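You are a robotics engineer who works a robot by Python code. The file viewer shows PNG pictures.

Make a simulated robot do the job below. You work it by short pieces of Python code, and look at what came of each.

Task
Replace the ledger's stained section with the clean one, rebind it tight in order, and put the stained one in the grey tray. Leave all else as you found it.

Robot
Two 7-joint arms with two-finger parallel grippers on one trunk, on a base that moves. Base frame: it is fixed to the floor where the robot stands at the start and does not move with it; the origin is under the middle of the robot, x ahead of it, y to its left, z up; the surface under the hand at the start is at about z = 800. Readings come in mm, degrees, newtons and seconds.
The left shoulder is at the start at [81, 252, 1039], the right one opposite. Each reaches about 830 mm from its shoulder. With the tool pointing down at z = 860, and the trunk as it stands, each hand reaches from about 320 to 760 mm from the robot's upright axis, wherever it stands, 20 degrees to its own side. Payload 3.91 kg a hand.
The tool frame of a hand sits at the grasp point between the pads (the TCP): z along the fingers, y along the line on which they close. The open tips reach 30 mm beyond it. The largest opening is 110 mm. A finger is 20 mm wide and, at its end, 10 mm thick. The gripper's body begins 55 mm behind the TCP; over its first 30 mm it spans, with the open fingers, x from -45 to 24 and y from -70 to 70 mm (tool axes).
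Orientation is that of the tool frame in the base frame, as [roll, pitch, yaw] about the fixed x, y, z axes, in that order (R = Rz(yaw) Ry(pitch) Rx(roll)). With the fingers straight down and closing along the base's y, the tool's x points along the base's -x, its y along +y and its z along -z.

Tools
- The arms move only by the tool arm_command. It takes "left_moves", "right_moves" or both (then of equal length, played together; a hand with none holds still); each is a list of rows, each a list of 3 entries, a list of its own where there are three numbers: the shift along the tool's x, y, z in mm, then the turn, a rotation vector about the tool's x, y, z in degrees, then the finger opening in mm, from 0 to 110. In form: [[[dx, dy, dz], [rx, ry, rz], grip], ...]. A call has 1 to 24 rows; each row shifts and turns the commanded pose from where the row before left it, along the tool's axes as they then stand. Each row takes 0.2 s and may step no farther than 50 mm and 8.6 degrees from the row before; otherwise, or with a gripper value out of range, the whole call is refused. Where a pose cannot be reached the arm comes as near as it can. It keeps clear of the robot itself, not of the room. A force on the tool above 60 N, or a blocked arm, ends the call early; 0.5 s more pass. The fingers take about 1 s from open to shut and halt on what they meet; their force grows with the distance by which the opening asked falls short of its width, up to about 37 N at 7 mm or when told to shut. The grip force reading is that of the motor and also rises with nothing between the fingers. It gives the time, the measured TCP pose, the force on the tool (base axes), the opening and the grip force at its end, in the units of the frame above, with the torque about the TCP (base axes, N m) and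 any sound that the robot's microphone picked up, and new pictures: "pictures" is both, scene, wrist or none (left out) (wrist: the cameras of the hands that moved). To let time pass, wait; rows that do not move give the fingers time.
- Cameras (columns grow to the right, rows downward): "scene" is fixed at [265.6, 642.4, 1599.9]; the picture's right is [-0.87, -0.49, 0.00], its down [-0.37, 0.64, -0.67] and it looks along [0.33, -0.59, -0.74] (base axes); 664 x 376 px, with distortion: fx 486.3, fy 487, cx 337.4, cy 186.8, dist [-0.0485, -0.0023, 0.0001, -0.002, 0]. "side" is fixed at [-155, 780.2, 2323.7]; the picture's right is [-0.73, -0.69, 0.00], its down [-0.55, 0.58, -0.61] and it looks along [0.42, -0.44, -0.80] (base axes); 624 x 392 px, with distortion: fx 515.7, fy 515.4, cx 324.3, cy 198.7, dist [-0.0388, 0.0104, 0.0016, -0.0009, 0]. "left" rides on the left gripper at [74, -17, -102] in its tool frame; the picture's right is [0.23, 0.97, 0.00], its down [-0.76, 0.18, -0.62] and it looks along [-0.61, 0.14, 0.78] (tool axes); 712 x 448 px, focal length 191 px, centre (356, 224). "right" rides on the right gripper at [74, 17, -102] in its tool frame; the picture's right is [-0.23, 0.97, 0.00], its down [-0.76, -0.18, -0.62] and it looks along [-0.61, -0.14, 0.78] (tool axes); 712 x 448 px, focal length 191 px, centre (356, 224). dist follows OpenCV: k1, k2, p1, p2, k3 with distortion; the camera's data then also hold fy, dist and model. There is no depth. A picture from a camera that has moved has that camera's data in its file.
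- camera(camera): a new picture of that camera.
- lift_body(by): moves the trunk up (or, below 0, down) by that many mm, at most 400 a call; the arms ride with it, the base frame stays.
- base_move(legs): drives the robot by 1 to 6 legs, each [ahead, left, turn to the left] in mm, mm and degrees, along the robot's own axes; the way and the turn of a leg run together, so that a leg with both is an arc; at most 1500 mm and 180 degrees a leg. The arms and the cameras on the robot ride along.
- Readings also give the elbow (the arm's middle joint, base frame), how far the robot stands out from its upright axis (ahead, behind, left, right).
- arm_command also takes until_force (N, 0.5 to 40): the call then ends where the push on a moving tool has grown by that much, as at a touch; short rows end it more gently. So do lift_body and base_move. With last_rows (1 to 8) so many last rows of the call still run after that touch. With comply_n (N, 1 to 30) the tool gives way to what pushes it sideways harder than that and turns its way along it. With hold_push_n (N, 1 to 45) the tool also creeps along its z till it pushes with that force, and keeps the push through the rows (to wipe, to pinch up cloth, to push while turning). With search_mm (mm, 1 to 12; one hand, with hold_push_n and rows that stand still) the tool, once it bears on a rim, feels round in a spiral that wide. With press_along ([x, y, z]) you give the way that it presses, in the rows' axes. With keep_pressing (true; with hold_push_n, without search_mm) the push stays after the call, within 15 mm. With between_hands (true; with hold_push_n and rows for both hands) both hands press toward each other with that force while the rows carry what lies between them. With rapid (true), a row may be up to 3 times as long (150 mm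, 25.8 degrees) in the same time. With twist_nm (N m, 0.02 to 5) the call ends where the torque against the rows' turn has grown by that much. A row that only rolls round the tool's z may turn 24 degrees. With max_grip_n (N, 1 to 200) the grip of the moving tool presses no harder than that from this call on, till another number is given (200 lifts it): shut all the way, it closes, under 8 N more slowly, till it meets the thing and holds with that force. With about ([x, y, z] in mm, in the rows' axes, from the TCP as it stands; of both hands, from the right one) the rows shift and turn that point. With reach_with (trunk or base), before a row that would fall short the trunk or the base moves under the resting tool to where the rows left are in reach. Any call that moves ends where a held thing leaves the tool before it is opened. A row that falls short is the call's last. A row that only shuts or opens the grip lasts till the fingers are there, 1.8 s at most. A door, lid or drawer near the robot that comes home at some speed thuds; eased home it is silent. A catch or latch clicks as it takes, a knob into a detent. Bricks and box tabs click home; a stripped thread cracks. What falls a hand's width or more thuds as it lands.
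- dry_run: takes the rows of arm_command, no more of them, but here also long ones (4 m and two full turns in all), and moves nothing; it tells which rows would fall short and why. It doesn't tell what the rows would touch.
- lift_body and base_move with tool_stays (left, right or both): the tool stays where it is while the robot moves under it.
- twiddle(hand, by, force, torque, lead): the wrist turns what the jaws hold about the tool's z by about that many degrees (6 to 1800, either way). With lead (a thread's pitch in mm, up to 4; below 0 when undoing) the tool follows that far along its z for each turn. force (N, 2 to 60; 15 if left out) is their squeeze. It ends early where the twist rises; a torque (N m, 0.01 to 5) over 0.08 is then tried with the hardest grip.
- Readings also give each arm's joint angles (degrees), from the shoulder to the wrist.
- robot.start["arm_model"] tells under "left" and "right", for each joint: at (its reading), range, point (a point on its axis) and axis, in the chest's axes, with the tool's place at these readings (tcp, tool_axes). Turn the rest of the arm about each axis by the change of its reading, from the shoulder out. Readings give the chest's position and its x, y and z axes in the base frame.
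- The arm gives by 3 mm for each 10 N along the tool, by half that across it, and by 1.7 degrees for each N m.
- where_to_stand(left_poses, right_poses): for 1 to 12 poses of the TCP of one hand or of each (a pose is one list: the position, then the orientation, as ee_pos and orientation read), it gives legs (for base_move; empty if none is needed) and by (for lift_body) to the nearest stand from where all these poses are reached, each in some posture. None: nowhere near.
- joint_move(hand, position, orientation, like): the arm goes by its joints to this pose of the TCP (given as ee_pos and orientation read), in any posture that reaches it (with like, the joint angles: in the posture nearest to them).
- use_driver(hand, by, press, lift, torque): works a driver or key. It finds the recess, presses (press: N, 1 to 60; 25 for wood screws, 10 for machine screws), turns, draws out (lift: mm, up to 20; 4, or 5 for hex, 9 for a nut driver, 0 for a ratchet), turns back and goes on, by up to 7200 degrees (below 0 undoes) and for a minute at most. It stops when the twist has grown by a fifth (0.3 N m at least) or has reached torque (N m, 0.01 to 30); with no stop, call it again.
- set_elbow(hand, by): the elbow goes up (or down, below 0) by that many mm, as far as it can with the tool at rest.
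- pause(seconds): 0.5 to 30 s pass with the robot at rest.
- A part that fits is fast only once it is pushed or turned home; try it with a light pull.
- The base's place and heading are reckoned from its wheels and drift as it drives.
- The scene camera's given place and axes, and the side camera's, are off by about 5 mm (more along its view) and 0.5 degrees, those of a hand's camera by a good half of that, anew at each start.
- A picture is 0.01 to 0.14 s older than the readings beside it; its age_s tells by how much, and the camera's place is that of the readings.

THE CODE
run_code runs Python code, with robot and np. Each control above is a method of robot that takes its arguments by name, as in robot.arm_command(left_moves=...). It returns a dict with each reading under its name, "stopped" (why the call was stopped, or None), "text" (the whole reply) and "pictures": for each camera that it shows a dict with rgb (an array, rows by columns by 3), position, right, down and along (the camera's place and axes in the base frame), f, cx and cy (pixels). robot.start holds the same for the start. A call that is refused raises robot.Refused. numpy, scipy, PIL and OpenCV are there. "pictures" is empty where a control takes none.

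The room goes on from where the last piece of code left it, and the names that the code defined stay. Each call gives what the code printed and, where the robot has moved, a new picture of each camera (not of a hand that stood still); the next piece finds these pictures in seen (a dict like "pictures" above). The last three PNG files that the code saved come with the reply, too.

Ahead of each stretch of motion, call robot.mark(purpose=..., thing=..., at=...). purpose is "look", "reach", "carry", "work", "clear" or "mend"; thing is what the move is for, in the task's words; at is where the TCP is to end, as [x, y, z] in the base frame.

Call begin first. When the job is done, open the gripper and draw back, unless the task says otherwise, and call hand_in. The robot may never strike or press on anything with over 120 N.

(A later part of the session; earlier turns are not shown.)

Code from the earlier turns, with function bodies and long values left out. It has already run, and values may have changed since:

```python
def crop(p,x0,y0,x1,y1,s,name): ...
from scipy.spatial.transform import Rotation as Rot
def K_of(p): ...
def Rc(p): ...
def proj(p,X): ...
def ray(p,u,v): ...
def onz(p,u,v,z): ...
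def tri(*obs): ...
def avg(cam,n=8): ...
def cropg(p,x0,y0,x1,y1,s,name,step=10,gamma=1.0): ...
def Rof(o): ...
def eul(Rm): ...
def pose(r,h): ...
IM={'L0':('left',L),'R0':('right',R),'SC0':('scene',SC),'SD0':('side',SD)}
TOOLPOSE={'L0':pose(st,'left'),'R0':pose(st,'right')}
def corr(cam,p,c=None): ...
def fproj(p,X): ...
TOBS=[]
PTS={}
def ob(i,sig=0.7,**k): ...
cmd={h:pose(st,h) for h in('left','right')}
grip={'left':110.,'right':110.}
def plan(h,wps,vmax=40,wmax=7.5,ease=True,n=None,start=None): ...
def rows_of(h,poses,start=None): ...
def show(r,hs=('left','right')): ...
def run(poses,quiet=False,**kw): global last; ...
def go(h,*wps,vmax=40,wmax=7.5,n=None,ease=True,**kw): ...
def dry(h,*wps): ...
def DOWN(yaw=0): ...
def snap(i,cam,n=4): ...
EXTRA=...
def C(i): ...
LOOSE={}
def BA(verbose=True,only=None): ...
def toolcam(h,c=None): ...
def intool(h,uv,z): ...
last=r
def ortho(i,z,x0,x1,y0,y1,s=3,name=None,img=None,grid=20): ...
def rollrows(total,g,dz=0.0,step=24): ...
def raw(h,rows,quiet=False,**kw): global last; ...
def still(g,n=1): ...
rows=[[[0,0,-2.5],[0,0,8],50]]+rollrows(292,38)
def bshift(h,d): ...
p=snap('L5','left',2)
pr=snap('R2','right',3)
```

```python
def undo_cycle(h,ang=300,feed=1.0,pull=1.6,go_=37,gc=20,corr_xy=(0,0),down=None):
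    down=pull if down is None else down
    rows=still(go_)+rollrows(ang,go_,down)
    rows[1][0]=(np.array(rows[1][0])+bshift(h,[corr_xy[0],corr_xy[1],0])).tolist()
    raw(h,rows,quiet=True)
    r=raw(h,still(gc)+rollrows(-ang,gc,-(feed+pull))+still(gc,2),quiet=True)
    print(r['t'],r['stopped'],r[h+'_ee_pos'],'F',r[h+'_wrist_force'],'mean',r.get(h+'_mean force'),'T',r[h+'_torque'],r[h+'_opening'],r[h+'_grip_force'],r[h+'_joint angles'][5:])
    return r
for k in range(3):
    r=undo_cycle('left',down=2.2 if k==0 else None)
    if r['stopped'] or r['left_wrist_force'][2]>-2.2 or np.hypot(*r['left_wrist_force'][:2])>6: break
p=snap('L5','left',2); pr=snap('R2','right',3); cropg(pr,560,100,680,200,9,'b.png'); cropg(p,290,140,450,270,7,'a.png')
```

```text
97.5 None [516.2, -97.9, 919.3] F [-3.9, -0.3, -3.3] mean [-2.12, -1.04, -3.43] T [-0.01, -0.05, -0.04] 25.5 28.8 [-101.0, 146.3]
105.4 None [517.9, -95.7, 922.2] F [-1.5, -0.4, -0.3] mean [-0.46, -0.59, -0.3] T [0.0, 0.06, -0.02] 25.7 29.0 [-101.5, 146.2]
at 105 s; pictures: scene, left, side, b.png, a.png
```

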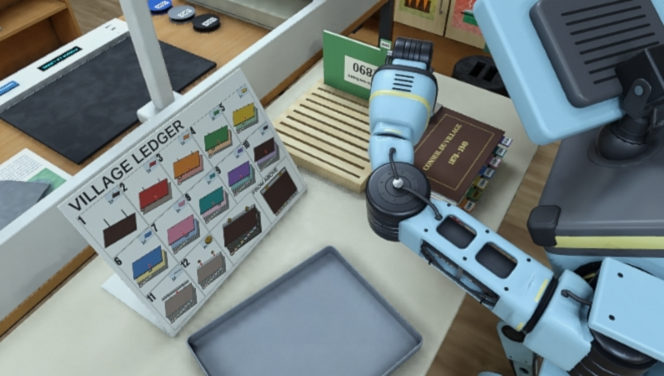

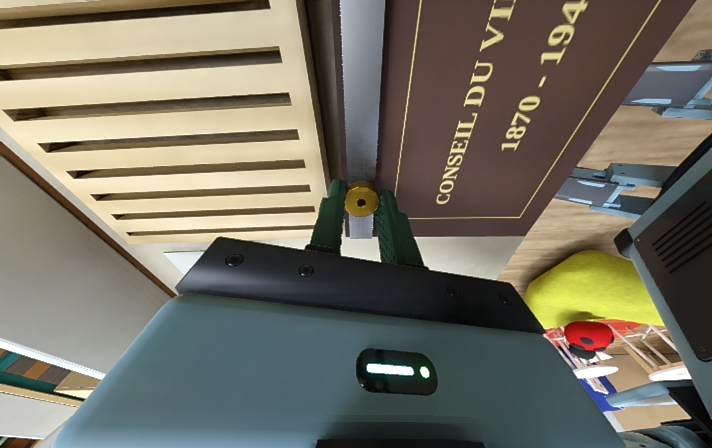

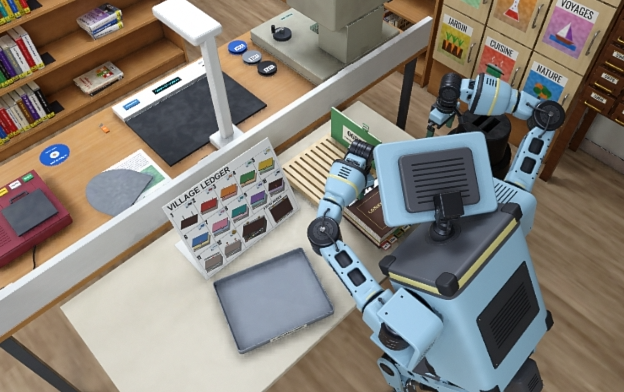

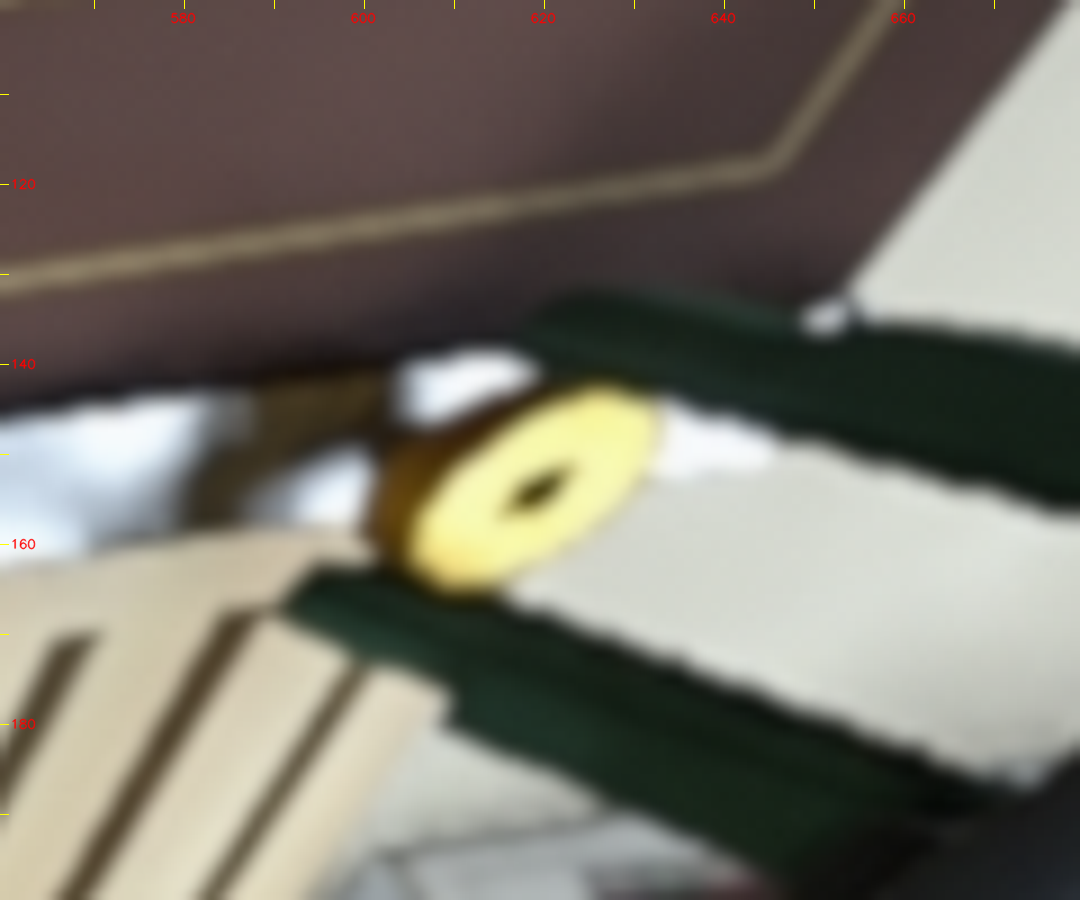

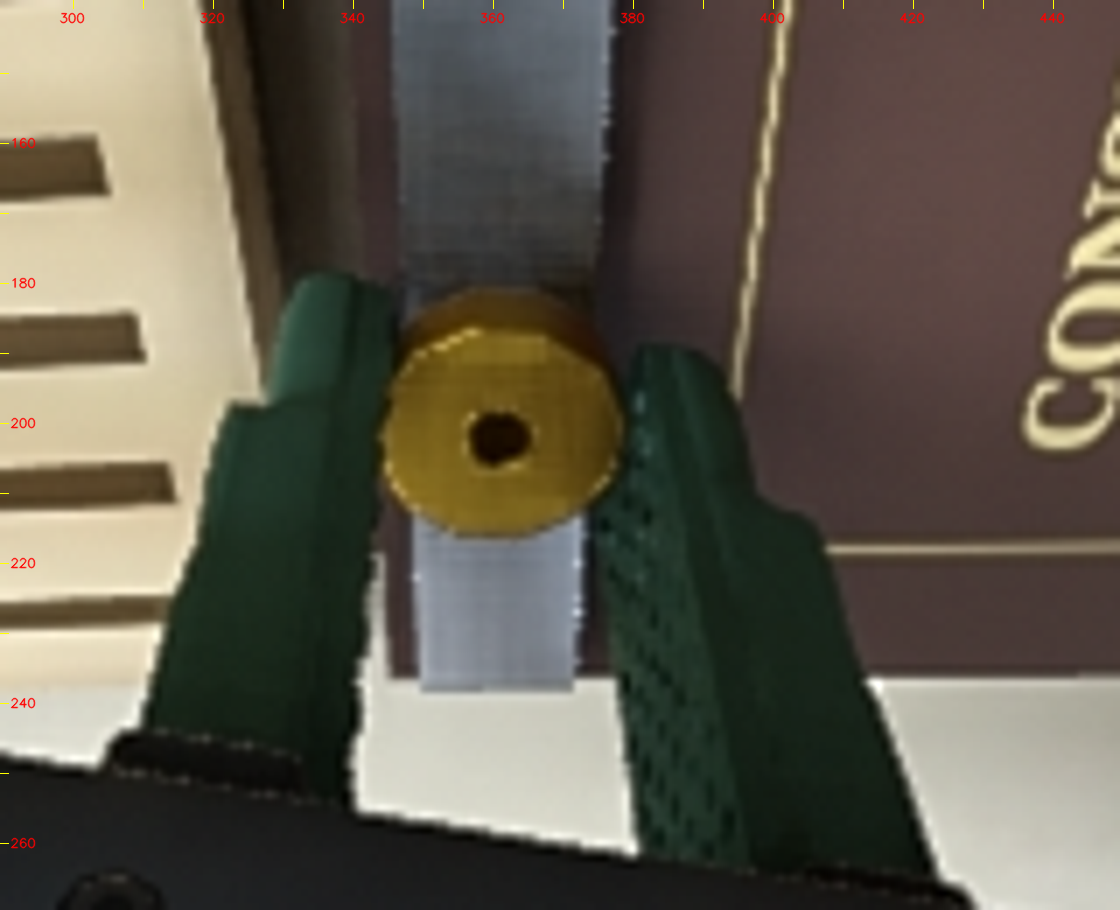

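```python
robot.mark(purpose='carry',thing="ledger's left nut",at=[500,70,836])
r=raw('left',[[[0,0,-3],[0,0,0],20],[[0,0,-5],[0,0,0],20],[[0,0,-5],[0,0,0],20],[[0,0,-5],[0,0,0],20]],until_force=4)
pr=snap('R2','right',3); cropg(pr,560,100,680,200,9,'b.png')
print(cmd['left'][0],eul(cmd['left'][1]))
```

```text
t 106.7 stopped None []
  left [519.0, -96.3, 938.9] [-180.0, -0.1, -108.6] F [0.3, 0.1, 0.1] T [0.02, 0.01, 0.01] open 25.7 28.9 q [126.8, -6.8, -76.7, 67.2, 87.8, -103.0, 145.6]
   mean None elbow [405.9, 181.4, 1059.5]
[516.3 -96.7 940.7] [-179.8   -0.3 -108.8]
at 107 s; pictures: scene, left, side, b.png
```

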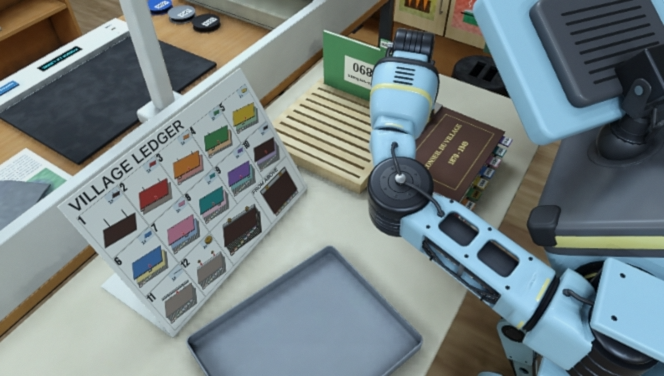

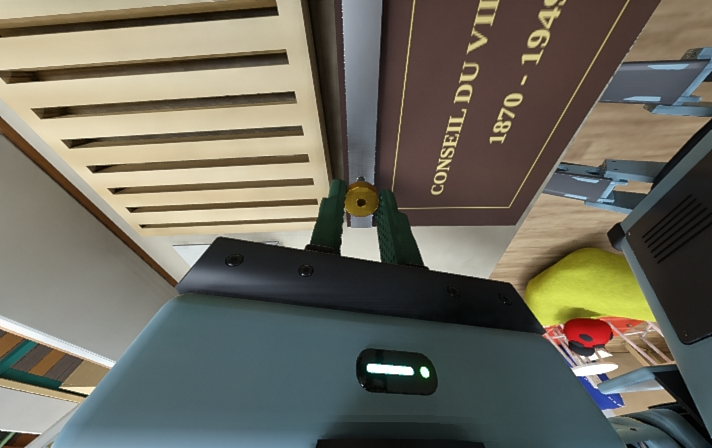

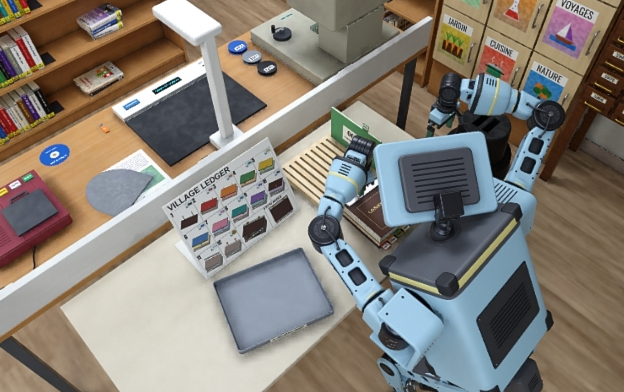

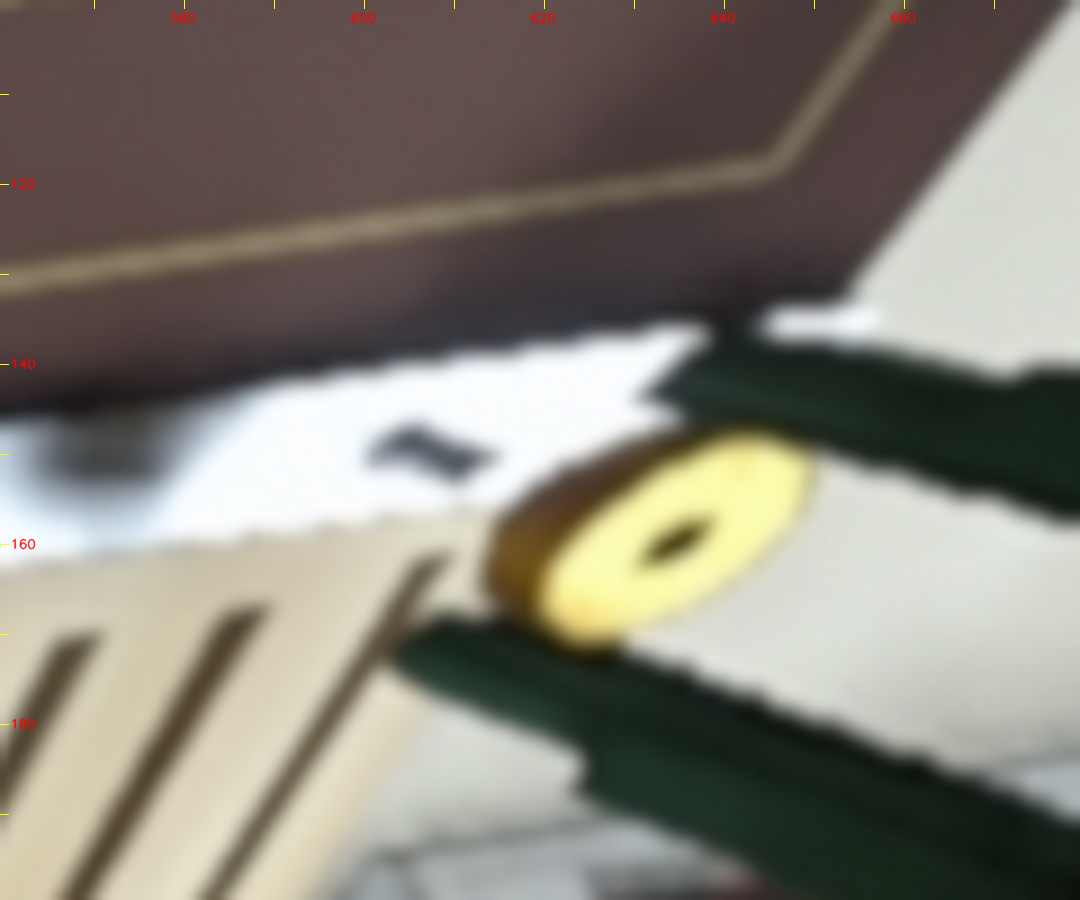

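```python
print('tray',[onz(C('SC0'),*q,826) for q in [(188,340),(330,247),(421,340)]],[onz(C('SD0'),*q,826) for q in [(213,283),(239,352),(333,310)]])
print('tray corner',tri((C('L0'),447.5,183),(C('SC0'),330,247)),'board',tri((C('L0'),357,227.5),(C('SC0'),306.5,188)))
print('table edge',[onz(C('SC0'),*q,802) for q in [(494.5,234),(519.5,184),(416,375)]],[onz(C('SD0'),*q,802) for q in [(348,311),(291,364),(358,100.5),(414,138)]],[onz(C('R0'),*q,802) for q in [(241,0),(295,144),(334,249)]])
dry('left',((516,0,945),DOWN(40)),((520,95,880),DOWN(0)),((520,95,830),DOWN(0)))
dry('right',((470,-320,1000),DOWN(-85)),((505.5,-236,950),DOWN(-170)),((505.5,-236,917),DOWN(-170)))
```

```text
tray [array([647.6, 456. , 826. ]), array([536.3, 169.9, 826. ]), array([305.5, 259. , 826. ])] [array([649.8, 458.4, 826. ]), array([414.7, 551.4, 826. ]), array([303.6, 260.4, 826. ])]
tray corner (array([536.8, 163.7, 814.7]), [[-0.7, 2.0], [1.3, 1.0]]) board (array([671.3,  42. , 800.5]), [[0.0, -0.1], [-0.0, -0.0]])
table edge [array([264.6, -43.7, 802. ]), array([ 257.2, -211.4,  802. ]), array([289.6, 308.5, 802. ])] [array([274.1, 221.9, 802. ]), array([283.6, 465.2, 802. ]), array([ 895. , -536.2,  802. ]), array([ 583.2, -524.5,  802. ])] [array([ 271.1, -515.7,  802. ]), array([ 436.4, -523.1,  802. ]), array([ 700.4, -535.9,  802. ])]
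every row is in reach
right hand would fall short: row 2, 3 (row 2: joint 2, 7 at its end (1 is at the shoulder); short by 42.0 mm and 34.0 degrees; another posture of the arm reaches the last pose; with reach_with the robot looks for a place from which the rows are in reach)
at 107 s; pictures: scene, side
```

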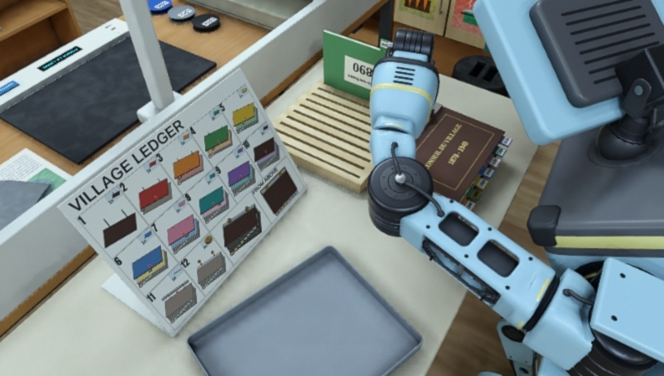

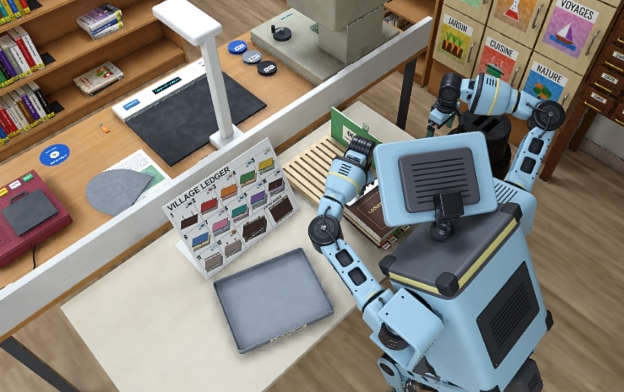

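```python
AM=robot.start['arm_model']
def fk(h,q,chest=None):
    m=AM[h]; T=np.eye(4); pts=[]
    for a0,pt,ax,a in zip(m['at'],m['point'],m['axis'],q):
        pts.append((T@np.r_[pt,1])[:3])
        Rm=Rot.from_rotvec(np.radians(a-a0)*np.array(ax)/np.linalg.norm(ax)).as_matrix(); M=np.eye(4); M[:3,:3]=Rm; M[:3,3]=np.array(pt)-Rm@np.array(pt); T=T@M
    p=(T@np.r_[m['tcp'],1])[:3]; Rt=T[:3,:3]@np.array(m['tool_axes']).T
    cp,ca=chest or (np.array(last['chest position']),np.array(last['chest axes']).T)
    return cp+ca@p,ca@Rt,[cp+ca@x for x in pts]
print(fk('left',last['left_joint angles'])[0],eul(fk('left',last['left_joint angles'])[1]),fk('right',last['right_joint angles'])[0])
for y in(-130,-115,-100):
    dry('right',((470,-320,1000),DOWN(y/2)),((505.5,-236,950),DOWN(y)),((505.5,-236,917),DOWN(y)),((505.5,-236,917),DOWN(y+150)),((505.5,-236,917),DOWN(y+300)))
```

```text
[518.  -95.4 940.6] [-179.9   -0.1 -108.5] [ 429.9 -414.7 1043.8]
right hand would fall short: row 3 (row 3: joint 2, 7 at its end (1 is at the shoulder); short by 34.0 mm and 1.0 degrees; another posture of the arm reaches the last pose; with reach_with the robot looks for a place from which the rows are in reach)
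every row is in reach
every row is in reach
at 107 s; pictures: scene, side
```

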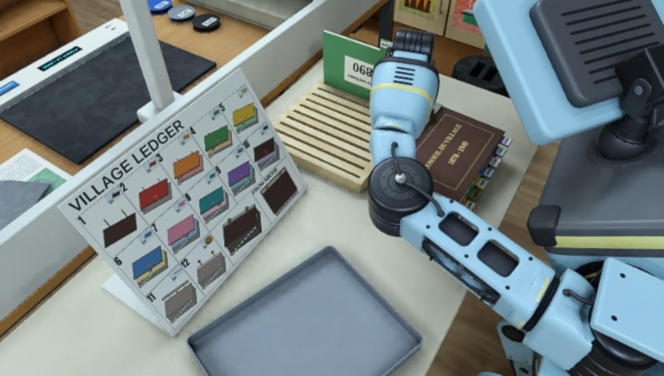

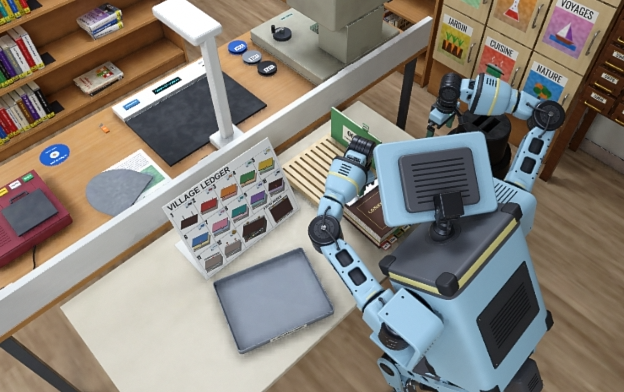

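```python
cmd['left']=(np.array([518.2,-95.9,939.8]),Rof([-179.95,-0.1,-108.6]))
cmd['right']=(np.array([429.8,-415.6,1042.6]),Rof([-179.9,0.0,-179.9]))
robot.mark(purpose='carry',thing="ledger's left nut",at=[500,118,836])
pl=plan('left',[((514,-10,944),DOWN(45)),((502,100,900),DOWN(5)),((500,118,850),DOWN(0))],n=15)
pr=plan('right',[((480,-290,1000),DOWN(-65),60),((505.5,-236,952),DOWN(-100),44)],n=15,wmax=8)
r=run({'left':pl+[pl[-1]],'right':pr+[pr[-1]]})
p=snap('R3','right',4); print(p['age_s'])
snap('L6','left',3); snap('SC1','scene',6)
cropg(p,250,100,470,260,5,'a.png'); cropg(IM['SC1'][1],330,0,530,160,5.5,'b.png')
```

```text
t 110.5 stopped None []
  left [499.3, 117.4, 849.0] [-179.9, 0.0, -179.9] F [-0.6, -0.2, -0.2] T [-0.02, -0.02, 0.02] open 25.7 29.3 q [116.9, 31.4, -81.6, 104.5, 85.7, -96.0, 72.5]
  right [506.7, -234.9, 954.3] [-179.9, 0.2, 80.0] F [0.5, -0.4, 0.0] T [0.0, 0.0, -0.03] open 43.8 0.1 q [-11.7, 141.4, 47.7, 104.7, 120.9, -73.4, 148.6]
0.12
at 111 s; pictures: scene, right, left, side, a.png, b.png
```

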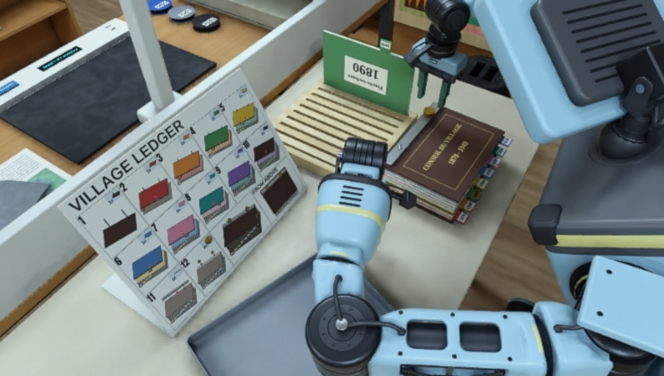

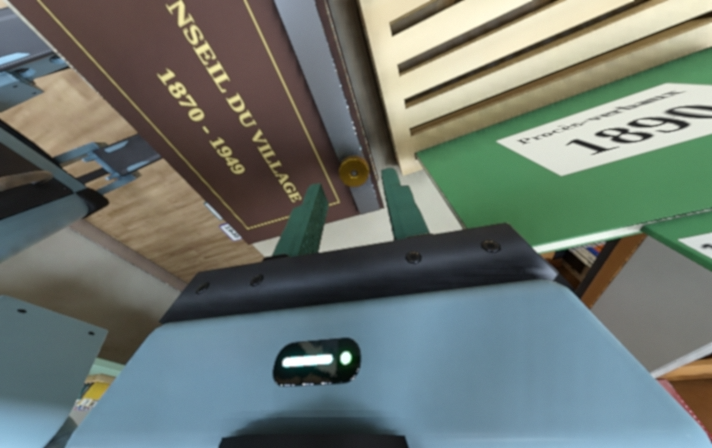

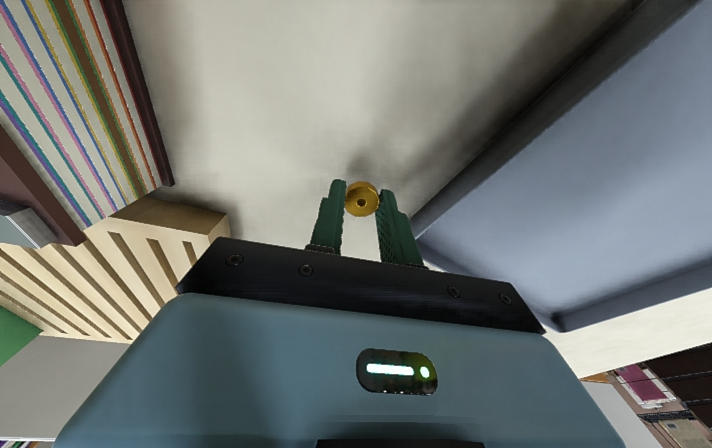

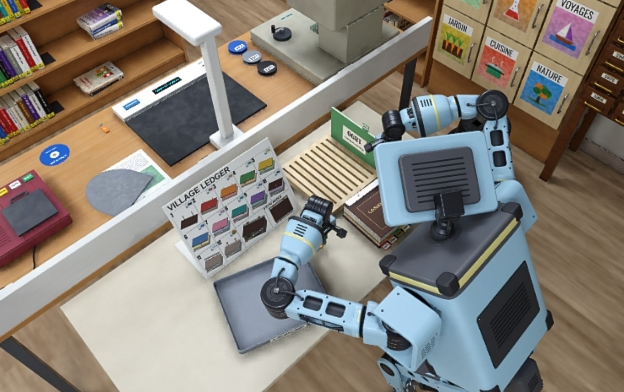

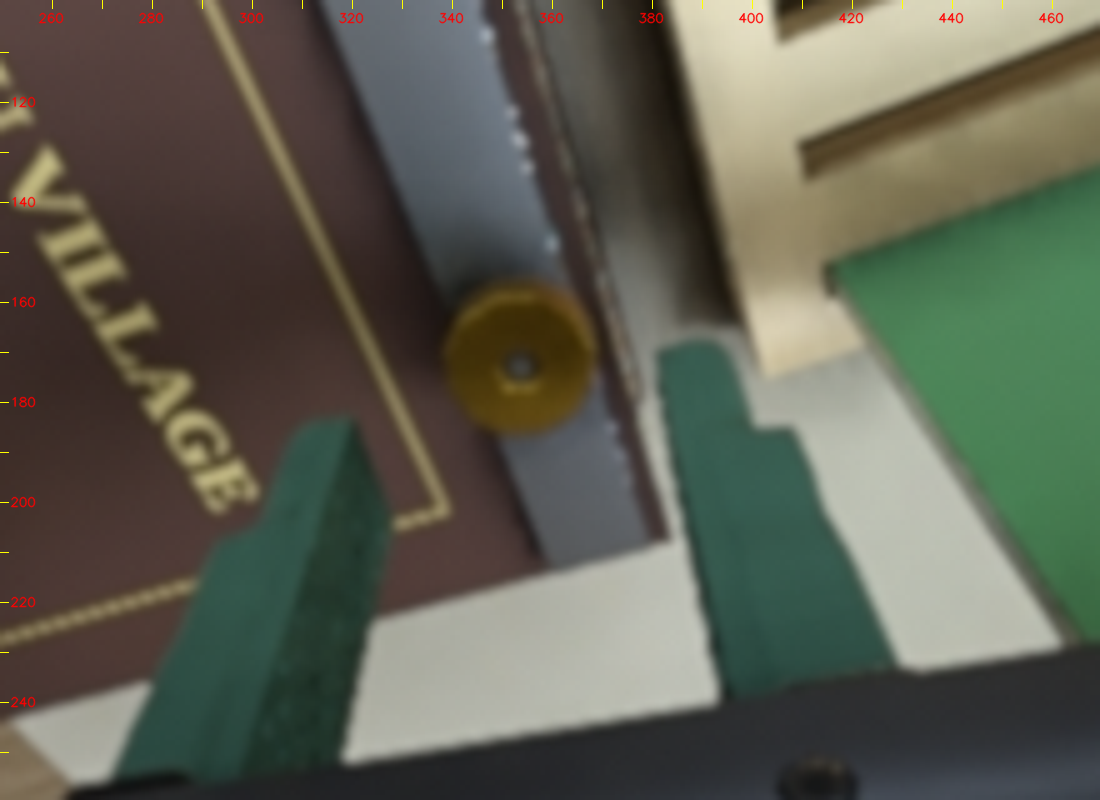

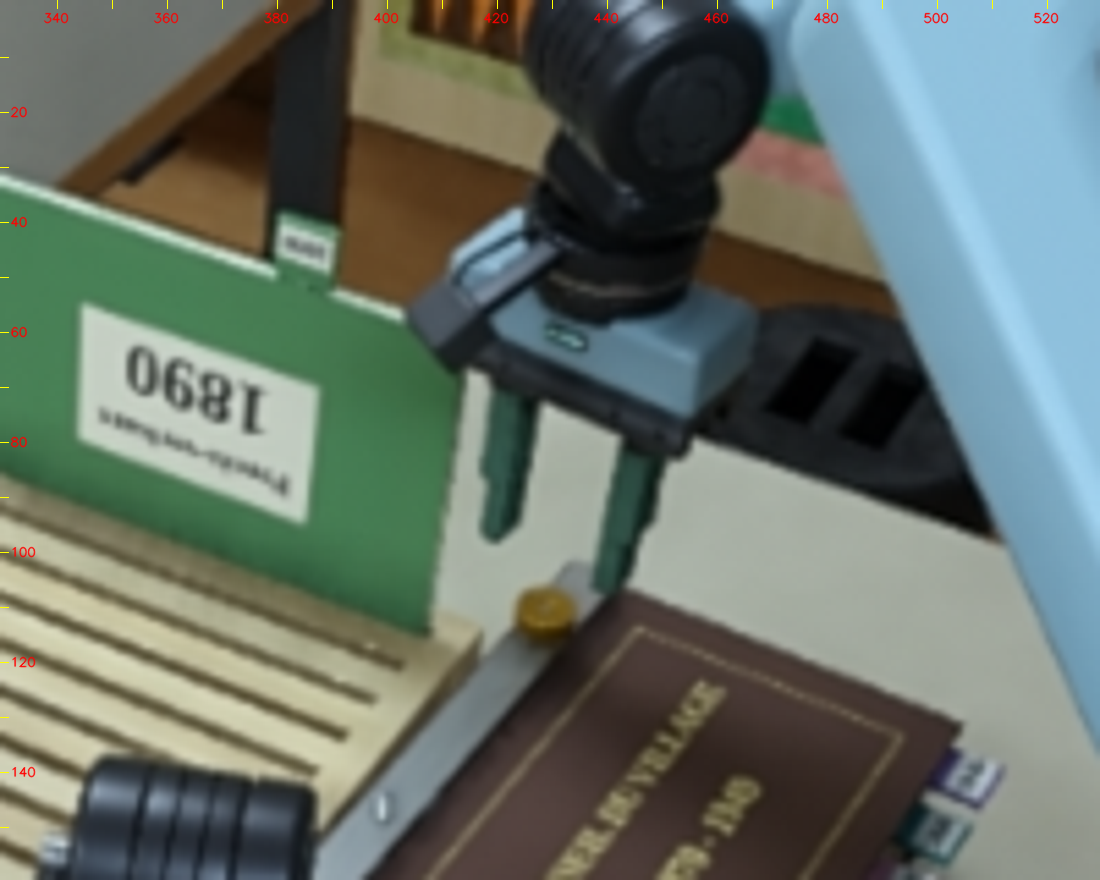

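```python
ob('R3',0.7,nutR2=(353.5,172.3),gFR2=(339,202.3),grBN=(416,152.5),rackNR=(402.7,175))
ob('R1',0.7,nutR2=(497.5,168),gFR2=(467.7,144.5),gNR2=(494.5,13))
ob('SC1',0.5,nutR2=(429,110.3),gFR2=(445.5,113.7),gNR2=(494,133.3),grBN=(407.7,115),rackNR=(417,113.3))
for X,uv in [((10,-22,30),(320.5,183)),((-10,-22,30),(328,202)),((10,22,30),(381,169.5))]: TOBS.append(('R3',X,np.array(uv),1.5))
EXTRA+=[lambda P:np.array([P['nutR2'][2]-P['nutR'][2],P['gFR2'][2]-P['gFR'][2],P['gNR2'][2]-P['gFR'][2],P['rackNR'][2]-P['rackNL'][2]])/0.3]
LOOSE['L1']=[.2]*3+[1.5]*3; LOOSE['R3']=[.25]*3+[1.0]*3
BA()
print('nut in tool',intool('right',(353.5,172.3),954-896), 'dist',np.linalg.norm((PTS['grTN']-PTS['nutR2'])[:2]))
print(proj(C('SC1'),[C('R3')['position']]))
t,Rm=TOOLPOSE['R3']
print(proj(C('SC1'),[t+Rm@np.array(x) for x in[(22,-56,-55),(22,-56,-74),(-45,-56,-55),(-45,-56,-74),(-24,-56,-55),(15,-58,-105),(-45,-58,-105)]]))
cropg(IM['SC1'][1],395,25,485,115,12,'b.png',step=5)
cropg(IM['L6'][1],0,0,260,300,4,'a.png')
```

```text
left [0.16, 0.3, -0.03, -2.08, -1.27, 1.61]
right [0.69, 0.12, -0.02, 2.77, 2.82, 3.14]
scene [0.07, -0.56, 0.4, 2.11, 0.44, -10.82]
side [0.24, 0.1, 0.0, -1.06, 0.31, 2.7]
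L0 [0.03, -0.0, -0.01, -0.05, 0.0, 0.3]
L1 [0.04, -0.01, -0.04, 1.32, -0.11, -1.49]
L2 [-0.03, 0.03, 0.01, -0.52, 0.02, -0.64]
R0 [0.06, 0.01, -0.03, 0.31, 0.63, 0.17]
R1 [-0.01, -0.01, 0.01, 0.0, -0.08, -0.12]
R3 [-0.06, 0.08, 0.02, -0.28, -0.28, 0.23]
bNL [349.4 -30.2 801.5]
barLf [529.8 -40.3 881.7]
barLn [508.  -40.2 881.6]
barRf [ 517.9 -291.4  881.9]
barRn [ 496.3 -291.4  881. ]
cNL [349.7 -28.2 874.7]
gFL [488.  -58.7 874.7]
gFR [ 477.8 -270.   874.6]
gFR2 [ 474.3 -270.6  874.7]
gNL [367.  -54.  874.7]
gNR [ 357.1 -265.3  874.7]
gNR2 [ 352.7 -261.3  874.6]
grBF [ 818.5 -280.3  830.2]
grBN [ 569.4 -269.8  830.2]
grTF [ 817.7 -281.2  987.7]
grTN [ 568.3 -269.   987.9]
nutL [516.5 -95.6 895.7]
nutR [ 509.6 -236.3  895.6]
nutR2 [ 506.9 -236.9  895.5]
rackNL [561.4  -1.5 830.1]
rackNR [ 549.5 -290.7  830.1]
big [('L1', 'barRf', [-2.4, -1.1]), ('L0', '(10, -55, 30)', [1.7, -0.1]), ('L0', '(-10, -55, 30)', [1.4, 1.1]), ('R0', '(-10, -55, 30)', [0.4, 1.8]), ('R0', '(10, 55, 30)', [-0.7, -1.8]), ('L1', '(10, -23.7, 30)', [1.6, -0.8]), ('L1', '(10, 23.7, 30)', [-0.3, -1.7]), ('L1', '(-10, 23.7, 30)', [-1.6, 0.1]), ('L2', '(10, -20.4, 30)', [2.0, 1.2]), ('L2', '(-10, 20.4, 30)', [-1.4, 1.7]), ('R3', '(-10, -22, 30)', [1.9, 2.1])] cost 46.8
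nut in tool [-0.3 -0.4 58. ] dist 69.2670797081466
[[414.6  61.5]]
[[453.8  83.8]
 [455.5  76.2]
 [469.4  69.8]
 [471.2  62.3]
 [464.7  74.1]
 [460.9  62.2]
 [475.1  49.9]]
at 111 s; pictures: b.png, a.png
```

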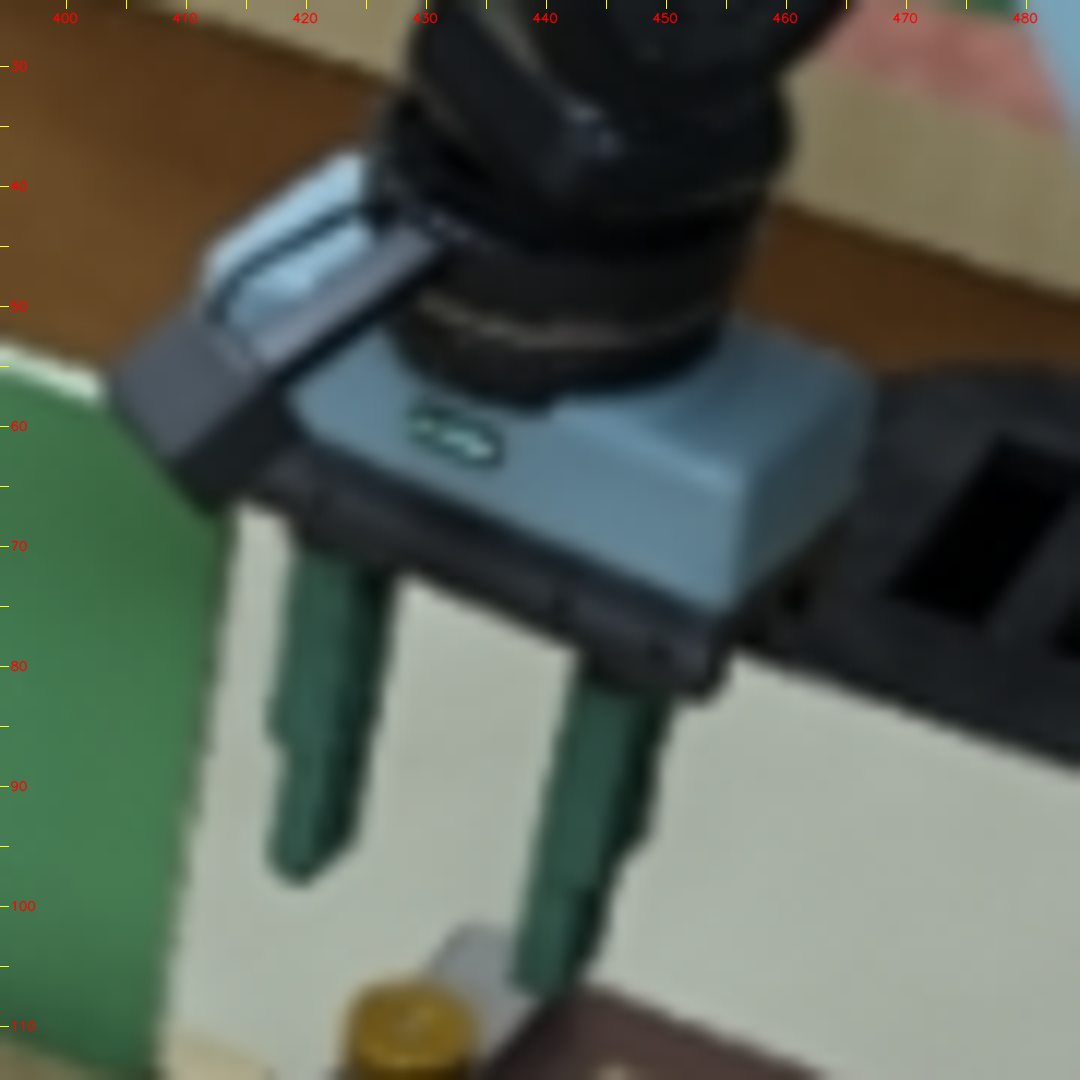

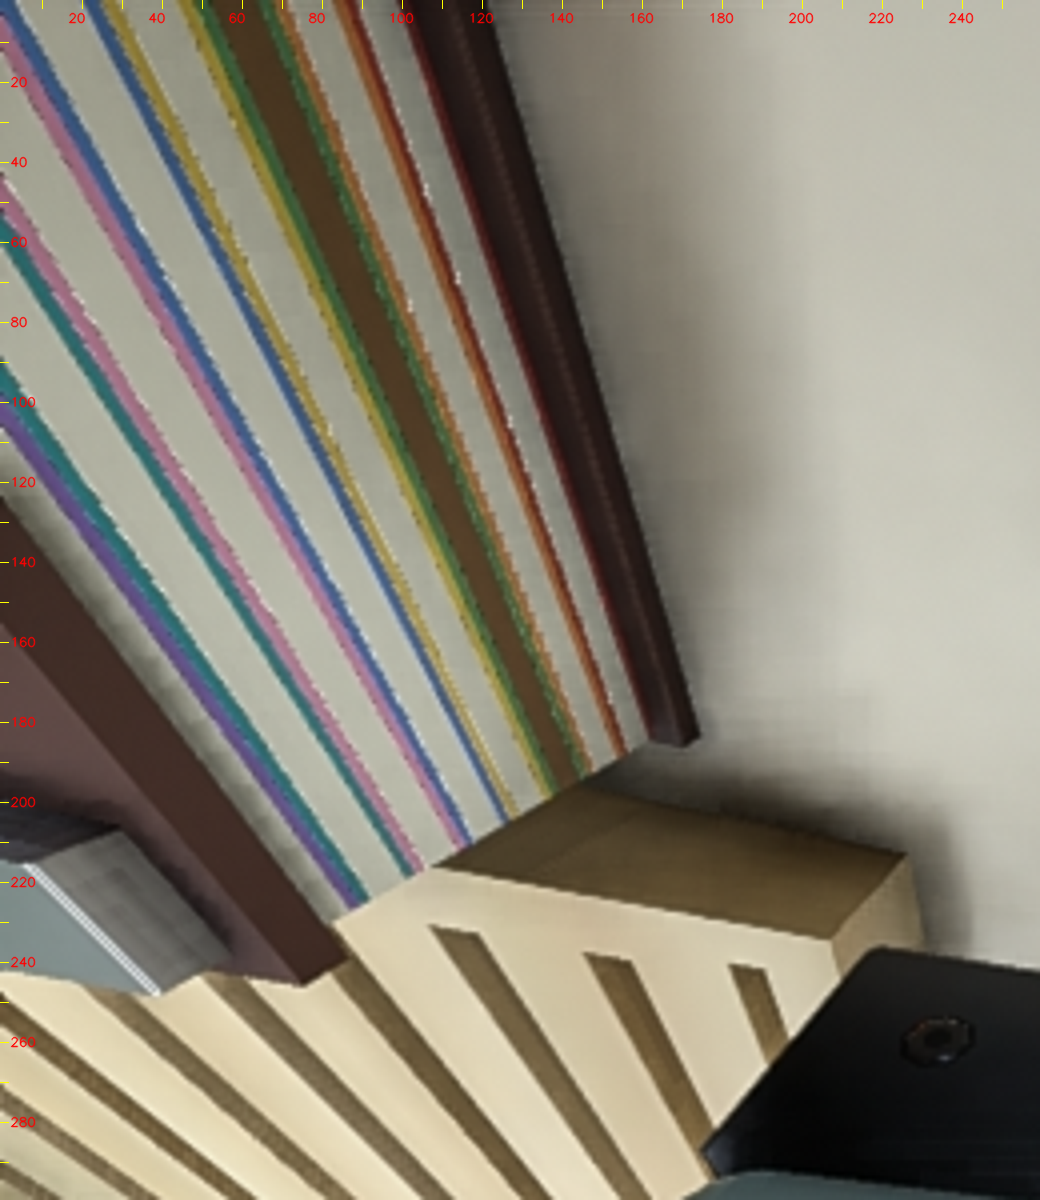

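```python
pr=plan('right',[(cmd['right'][0]+[0.3,-0.2,-35.3],None,37)],n=5)
pl=plan('left',[(cmd['left'][0]+[0,0,-8],None,20)],n=5)
r=run({'left':pl,'right':pr})
r=raw('left',[[[0,0,2],[0,0,0],20] for _ in range(8)],until_force=2.0)
p=snap('R4','right',3); cropg(p,280,130,440,260,7,'a.png')
print('nut in tool',)
```

```text
t 112.1 stopped None []
  left [499.4, 117.0, 841.1] [-179.9, 0.0, -179.9] F [-0.5, -0.2, -0.4] T [-0.02, 0.02, 0.04] open 25.7 29.6 q [116.4, 31.5, -81.9, 104.6, 85.1, -95.6, 72.6]
  right [505.7, -236.0, 919.0] [179.8, 0.0, 80.0] F [-0.1, 0.1, -0.1] T [0.02, 0.03, 0.01] open 37.2 0.1 q [-15.4, 140.6, 47.4, 106.6, 116.8, -69.9, 150.7]
t 113.9 stopped stopped in row 7 (left hand): the force on the tool changed by as much as was asked; the commanded pose now lies on the row's line, as far along as the tool got []
  left [499.1, 117.0, 832.2] [-179.9, 0.0, -179.9] F [-0.1, -0.4, 0.0] T [-0.02, 0.0, 0.0] open 25.7 29.7 q [115.4, 31.5, -82.3, 104.5, 84.1, -94.9, 72.4]
   mean None elbow [376.9, 400.0, 1000.4]
nut in tool
at 114 s; pictures: scene, right, left, side, a.png
```

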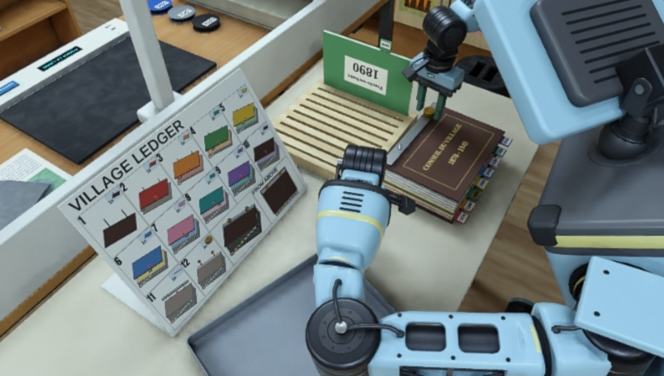

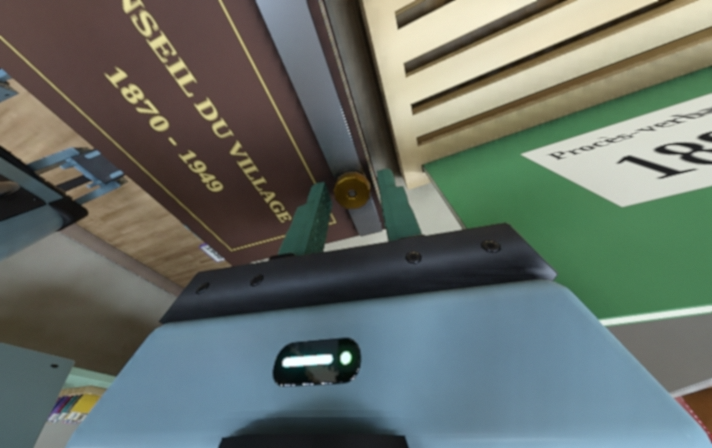

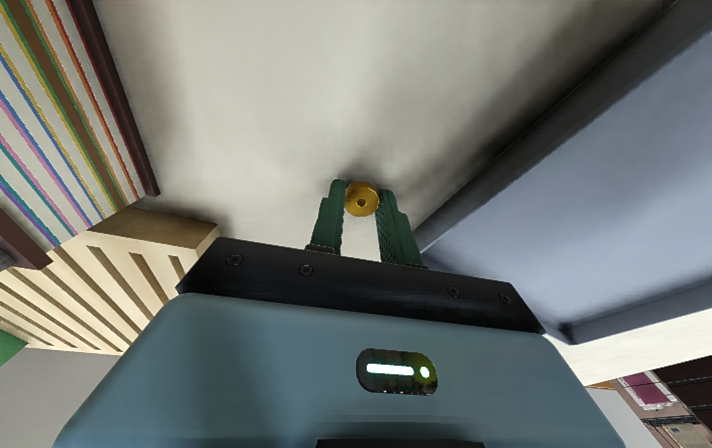

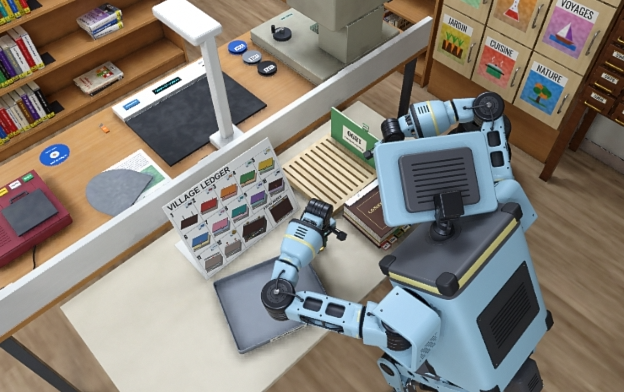

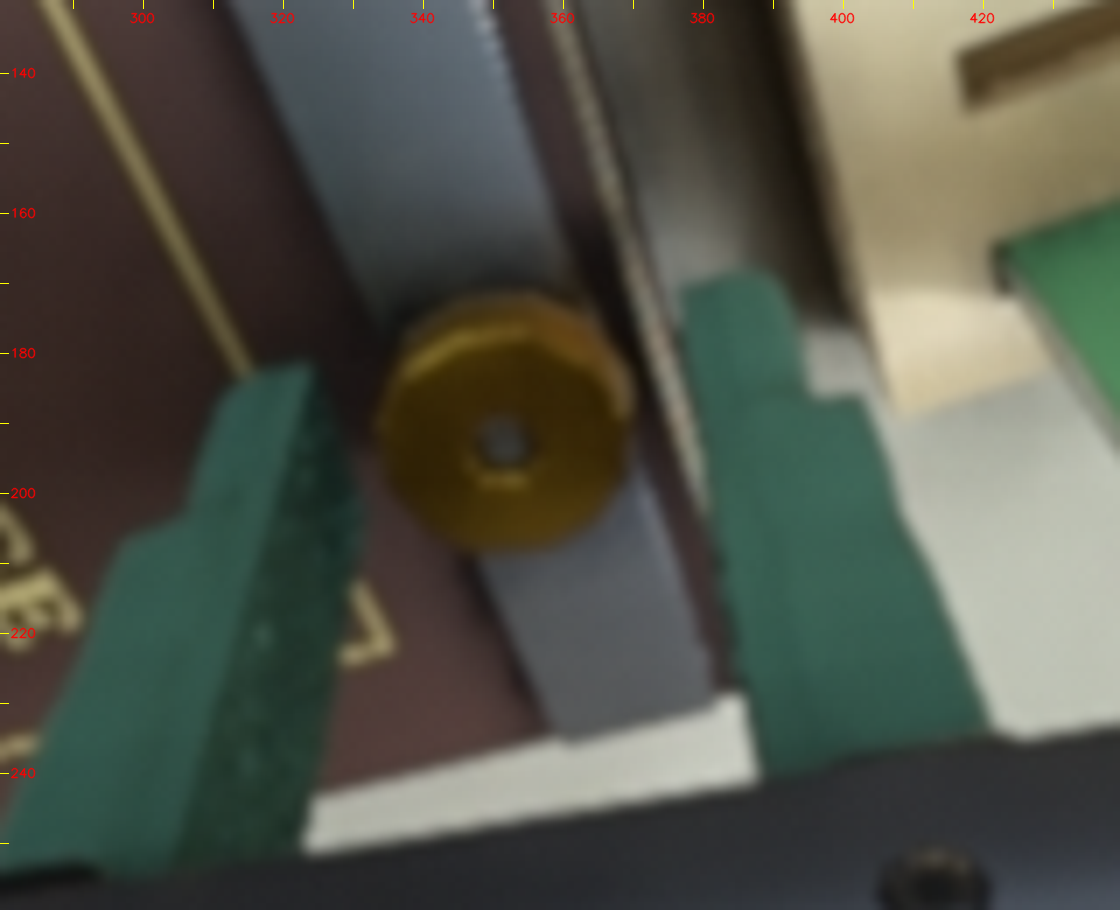

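```python
print('nut in tool',intool('right',(351.3,192.7),22.5))
NUTL_PARK=pose(last,'left'); print(NUTL_PARK[0])
robot.mark(purpose='clear',thing="ledger's left nut",at=[500,100,930])
r=raw('left',[[[0,0,0.6],[0,0,0],20]]+still(42),quiet=True)
r=go('left',(cmd['left'][0]+[0,0,30],None,42),((503,90,940),DOWN(-45),42),n=8)
snap('L7','left',3)
robot.mark(purpose='work',thing="ledger's right nut",at=[506,-236,920])
r=raw('right',still(18)+[[[0,0,0],[0,0,-6],18]]+still(18,1))
```

```text
nut in tool [ 0.2 -1.  22.5]
[499.1 117.  832.2]
t 116.7 stopped None []
  left [502.9, 90.2, 941.1] [-180.0, -0.2, 134.9] F [-0.9, 0.5, -0.4] T [-0.01, 0.01, 0.01] open 41.7 0.0 q [128.6, 25.8, -80.0, 98.8, 96.4, -101.4, 28.9]
t 117.8 stopped None []
  right [505.1, -237.2, 918.4] [179.9, 0.0, 85.9] F [-1.7, 2.2, -0.2] T [0.02, 0.03, -0.1] open 25.4 36.5 q [-15.6, 140.2, 48.1, 106.6, 116.5, -70.6, 144.9]
   mean None elbow [301.0, -448.0, 1196.4]
at 118 s; pictures: scene, right, left, side
```

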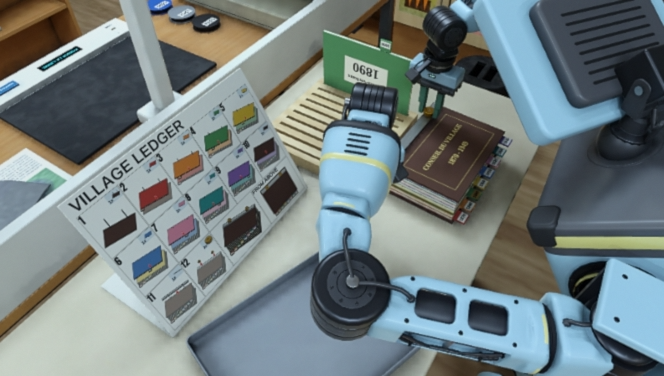

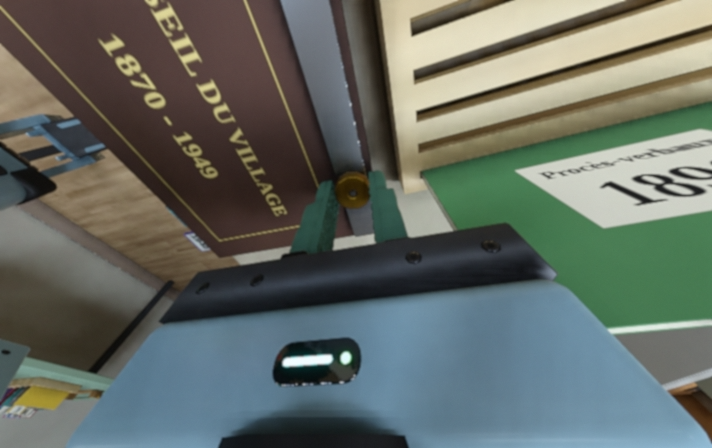

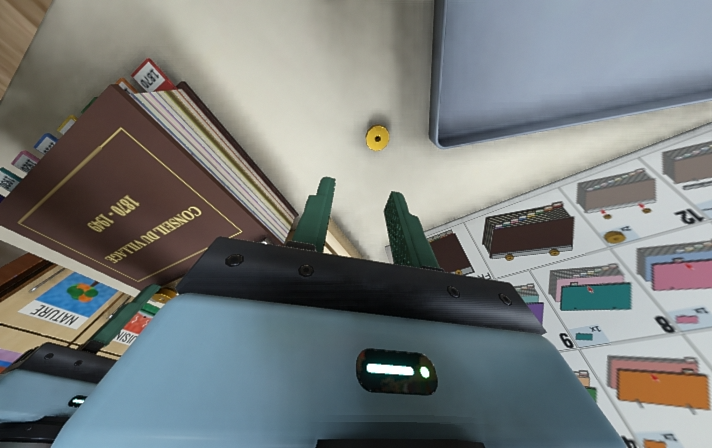

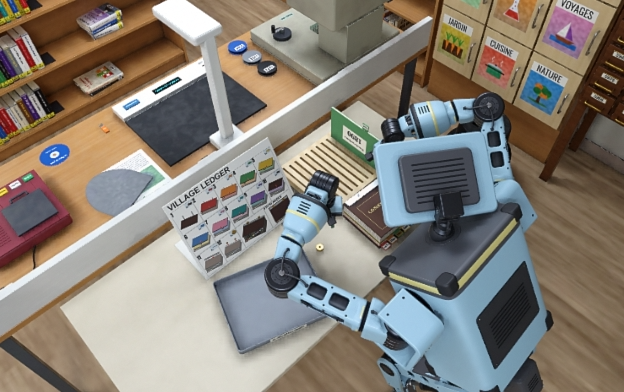

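```python
rows=rollrows(-294,18,-1.3); rows[0][0]=(np.array(rows[0][0])+bshift('right',[-0.3,0.35,0])).tolist()
r=raw('right',rows+still(18,2),twist_nm=0.25)
snap('L8','left',3); cropg(IM['L8'][1],0,60,260,300,4.5,'a.png')
```

```text
t 121.1 stopped None []
  right [506.4, -236.4, 918.7] [179.9, 0.1, 20.0] F [-0.6, -0.6, 0.1] T [-0.01, -0.01, -0.04] open 25.4 36.6 q [-35.6, 132.5, 75.2, 106.5, 103.6, -86.9, -143.2]
   mean [-0.19, 0.19, -0.3] elbow [311.6, -478.4, 1118.8]
at 121 s; pictures: scene, right, side, a.png
```

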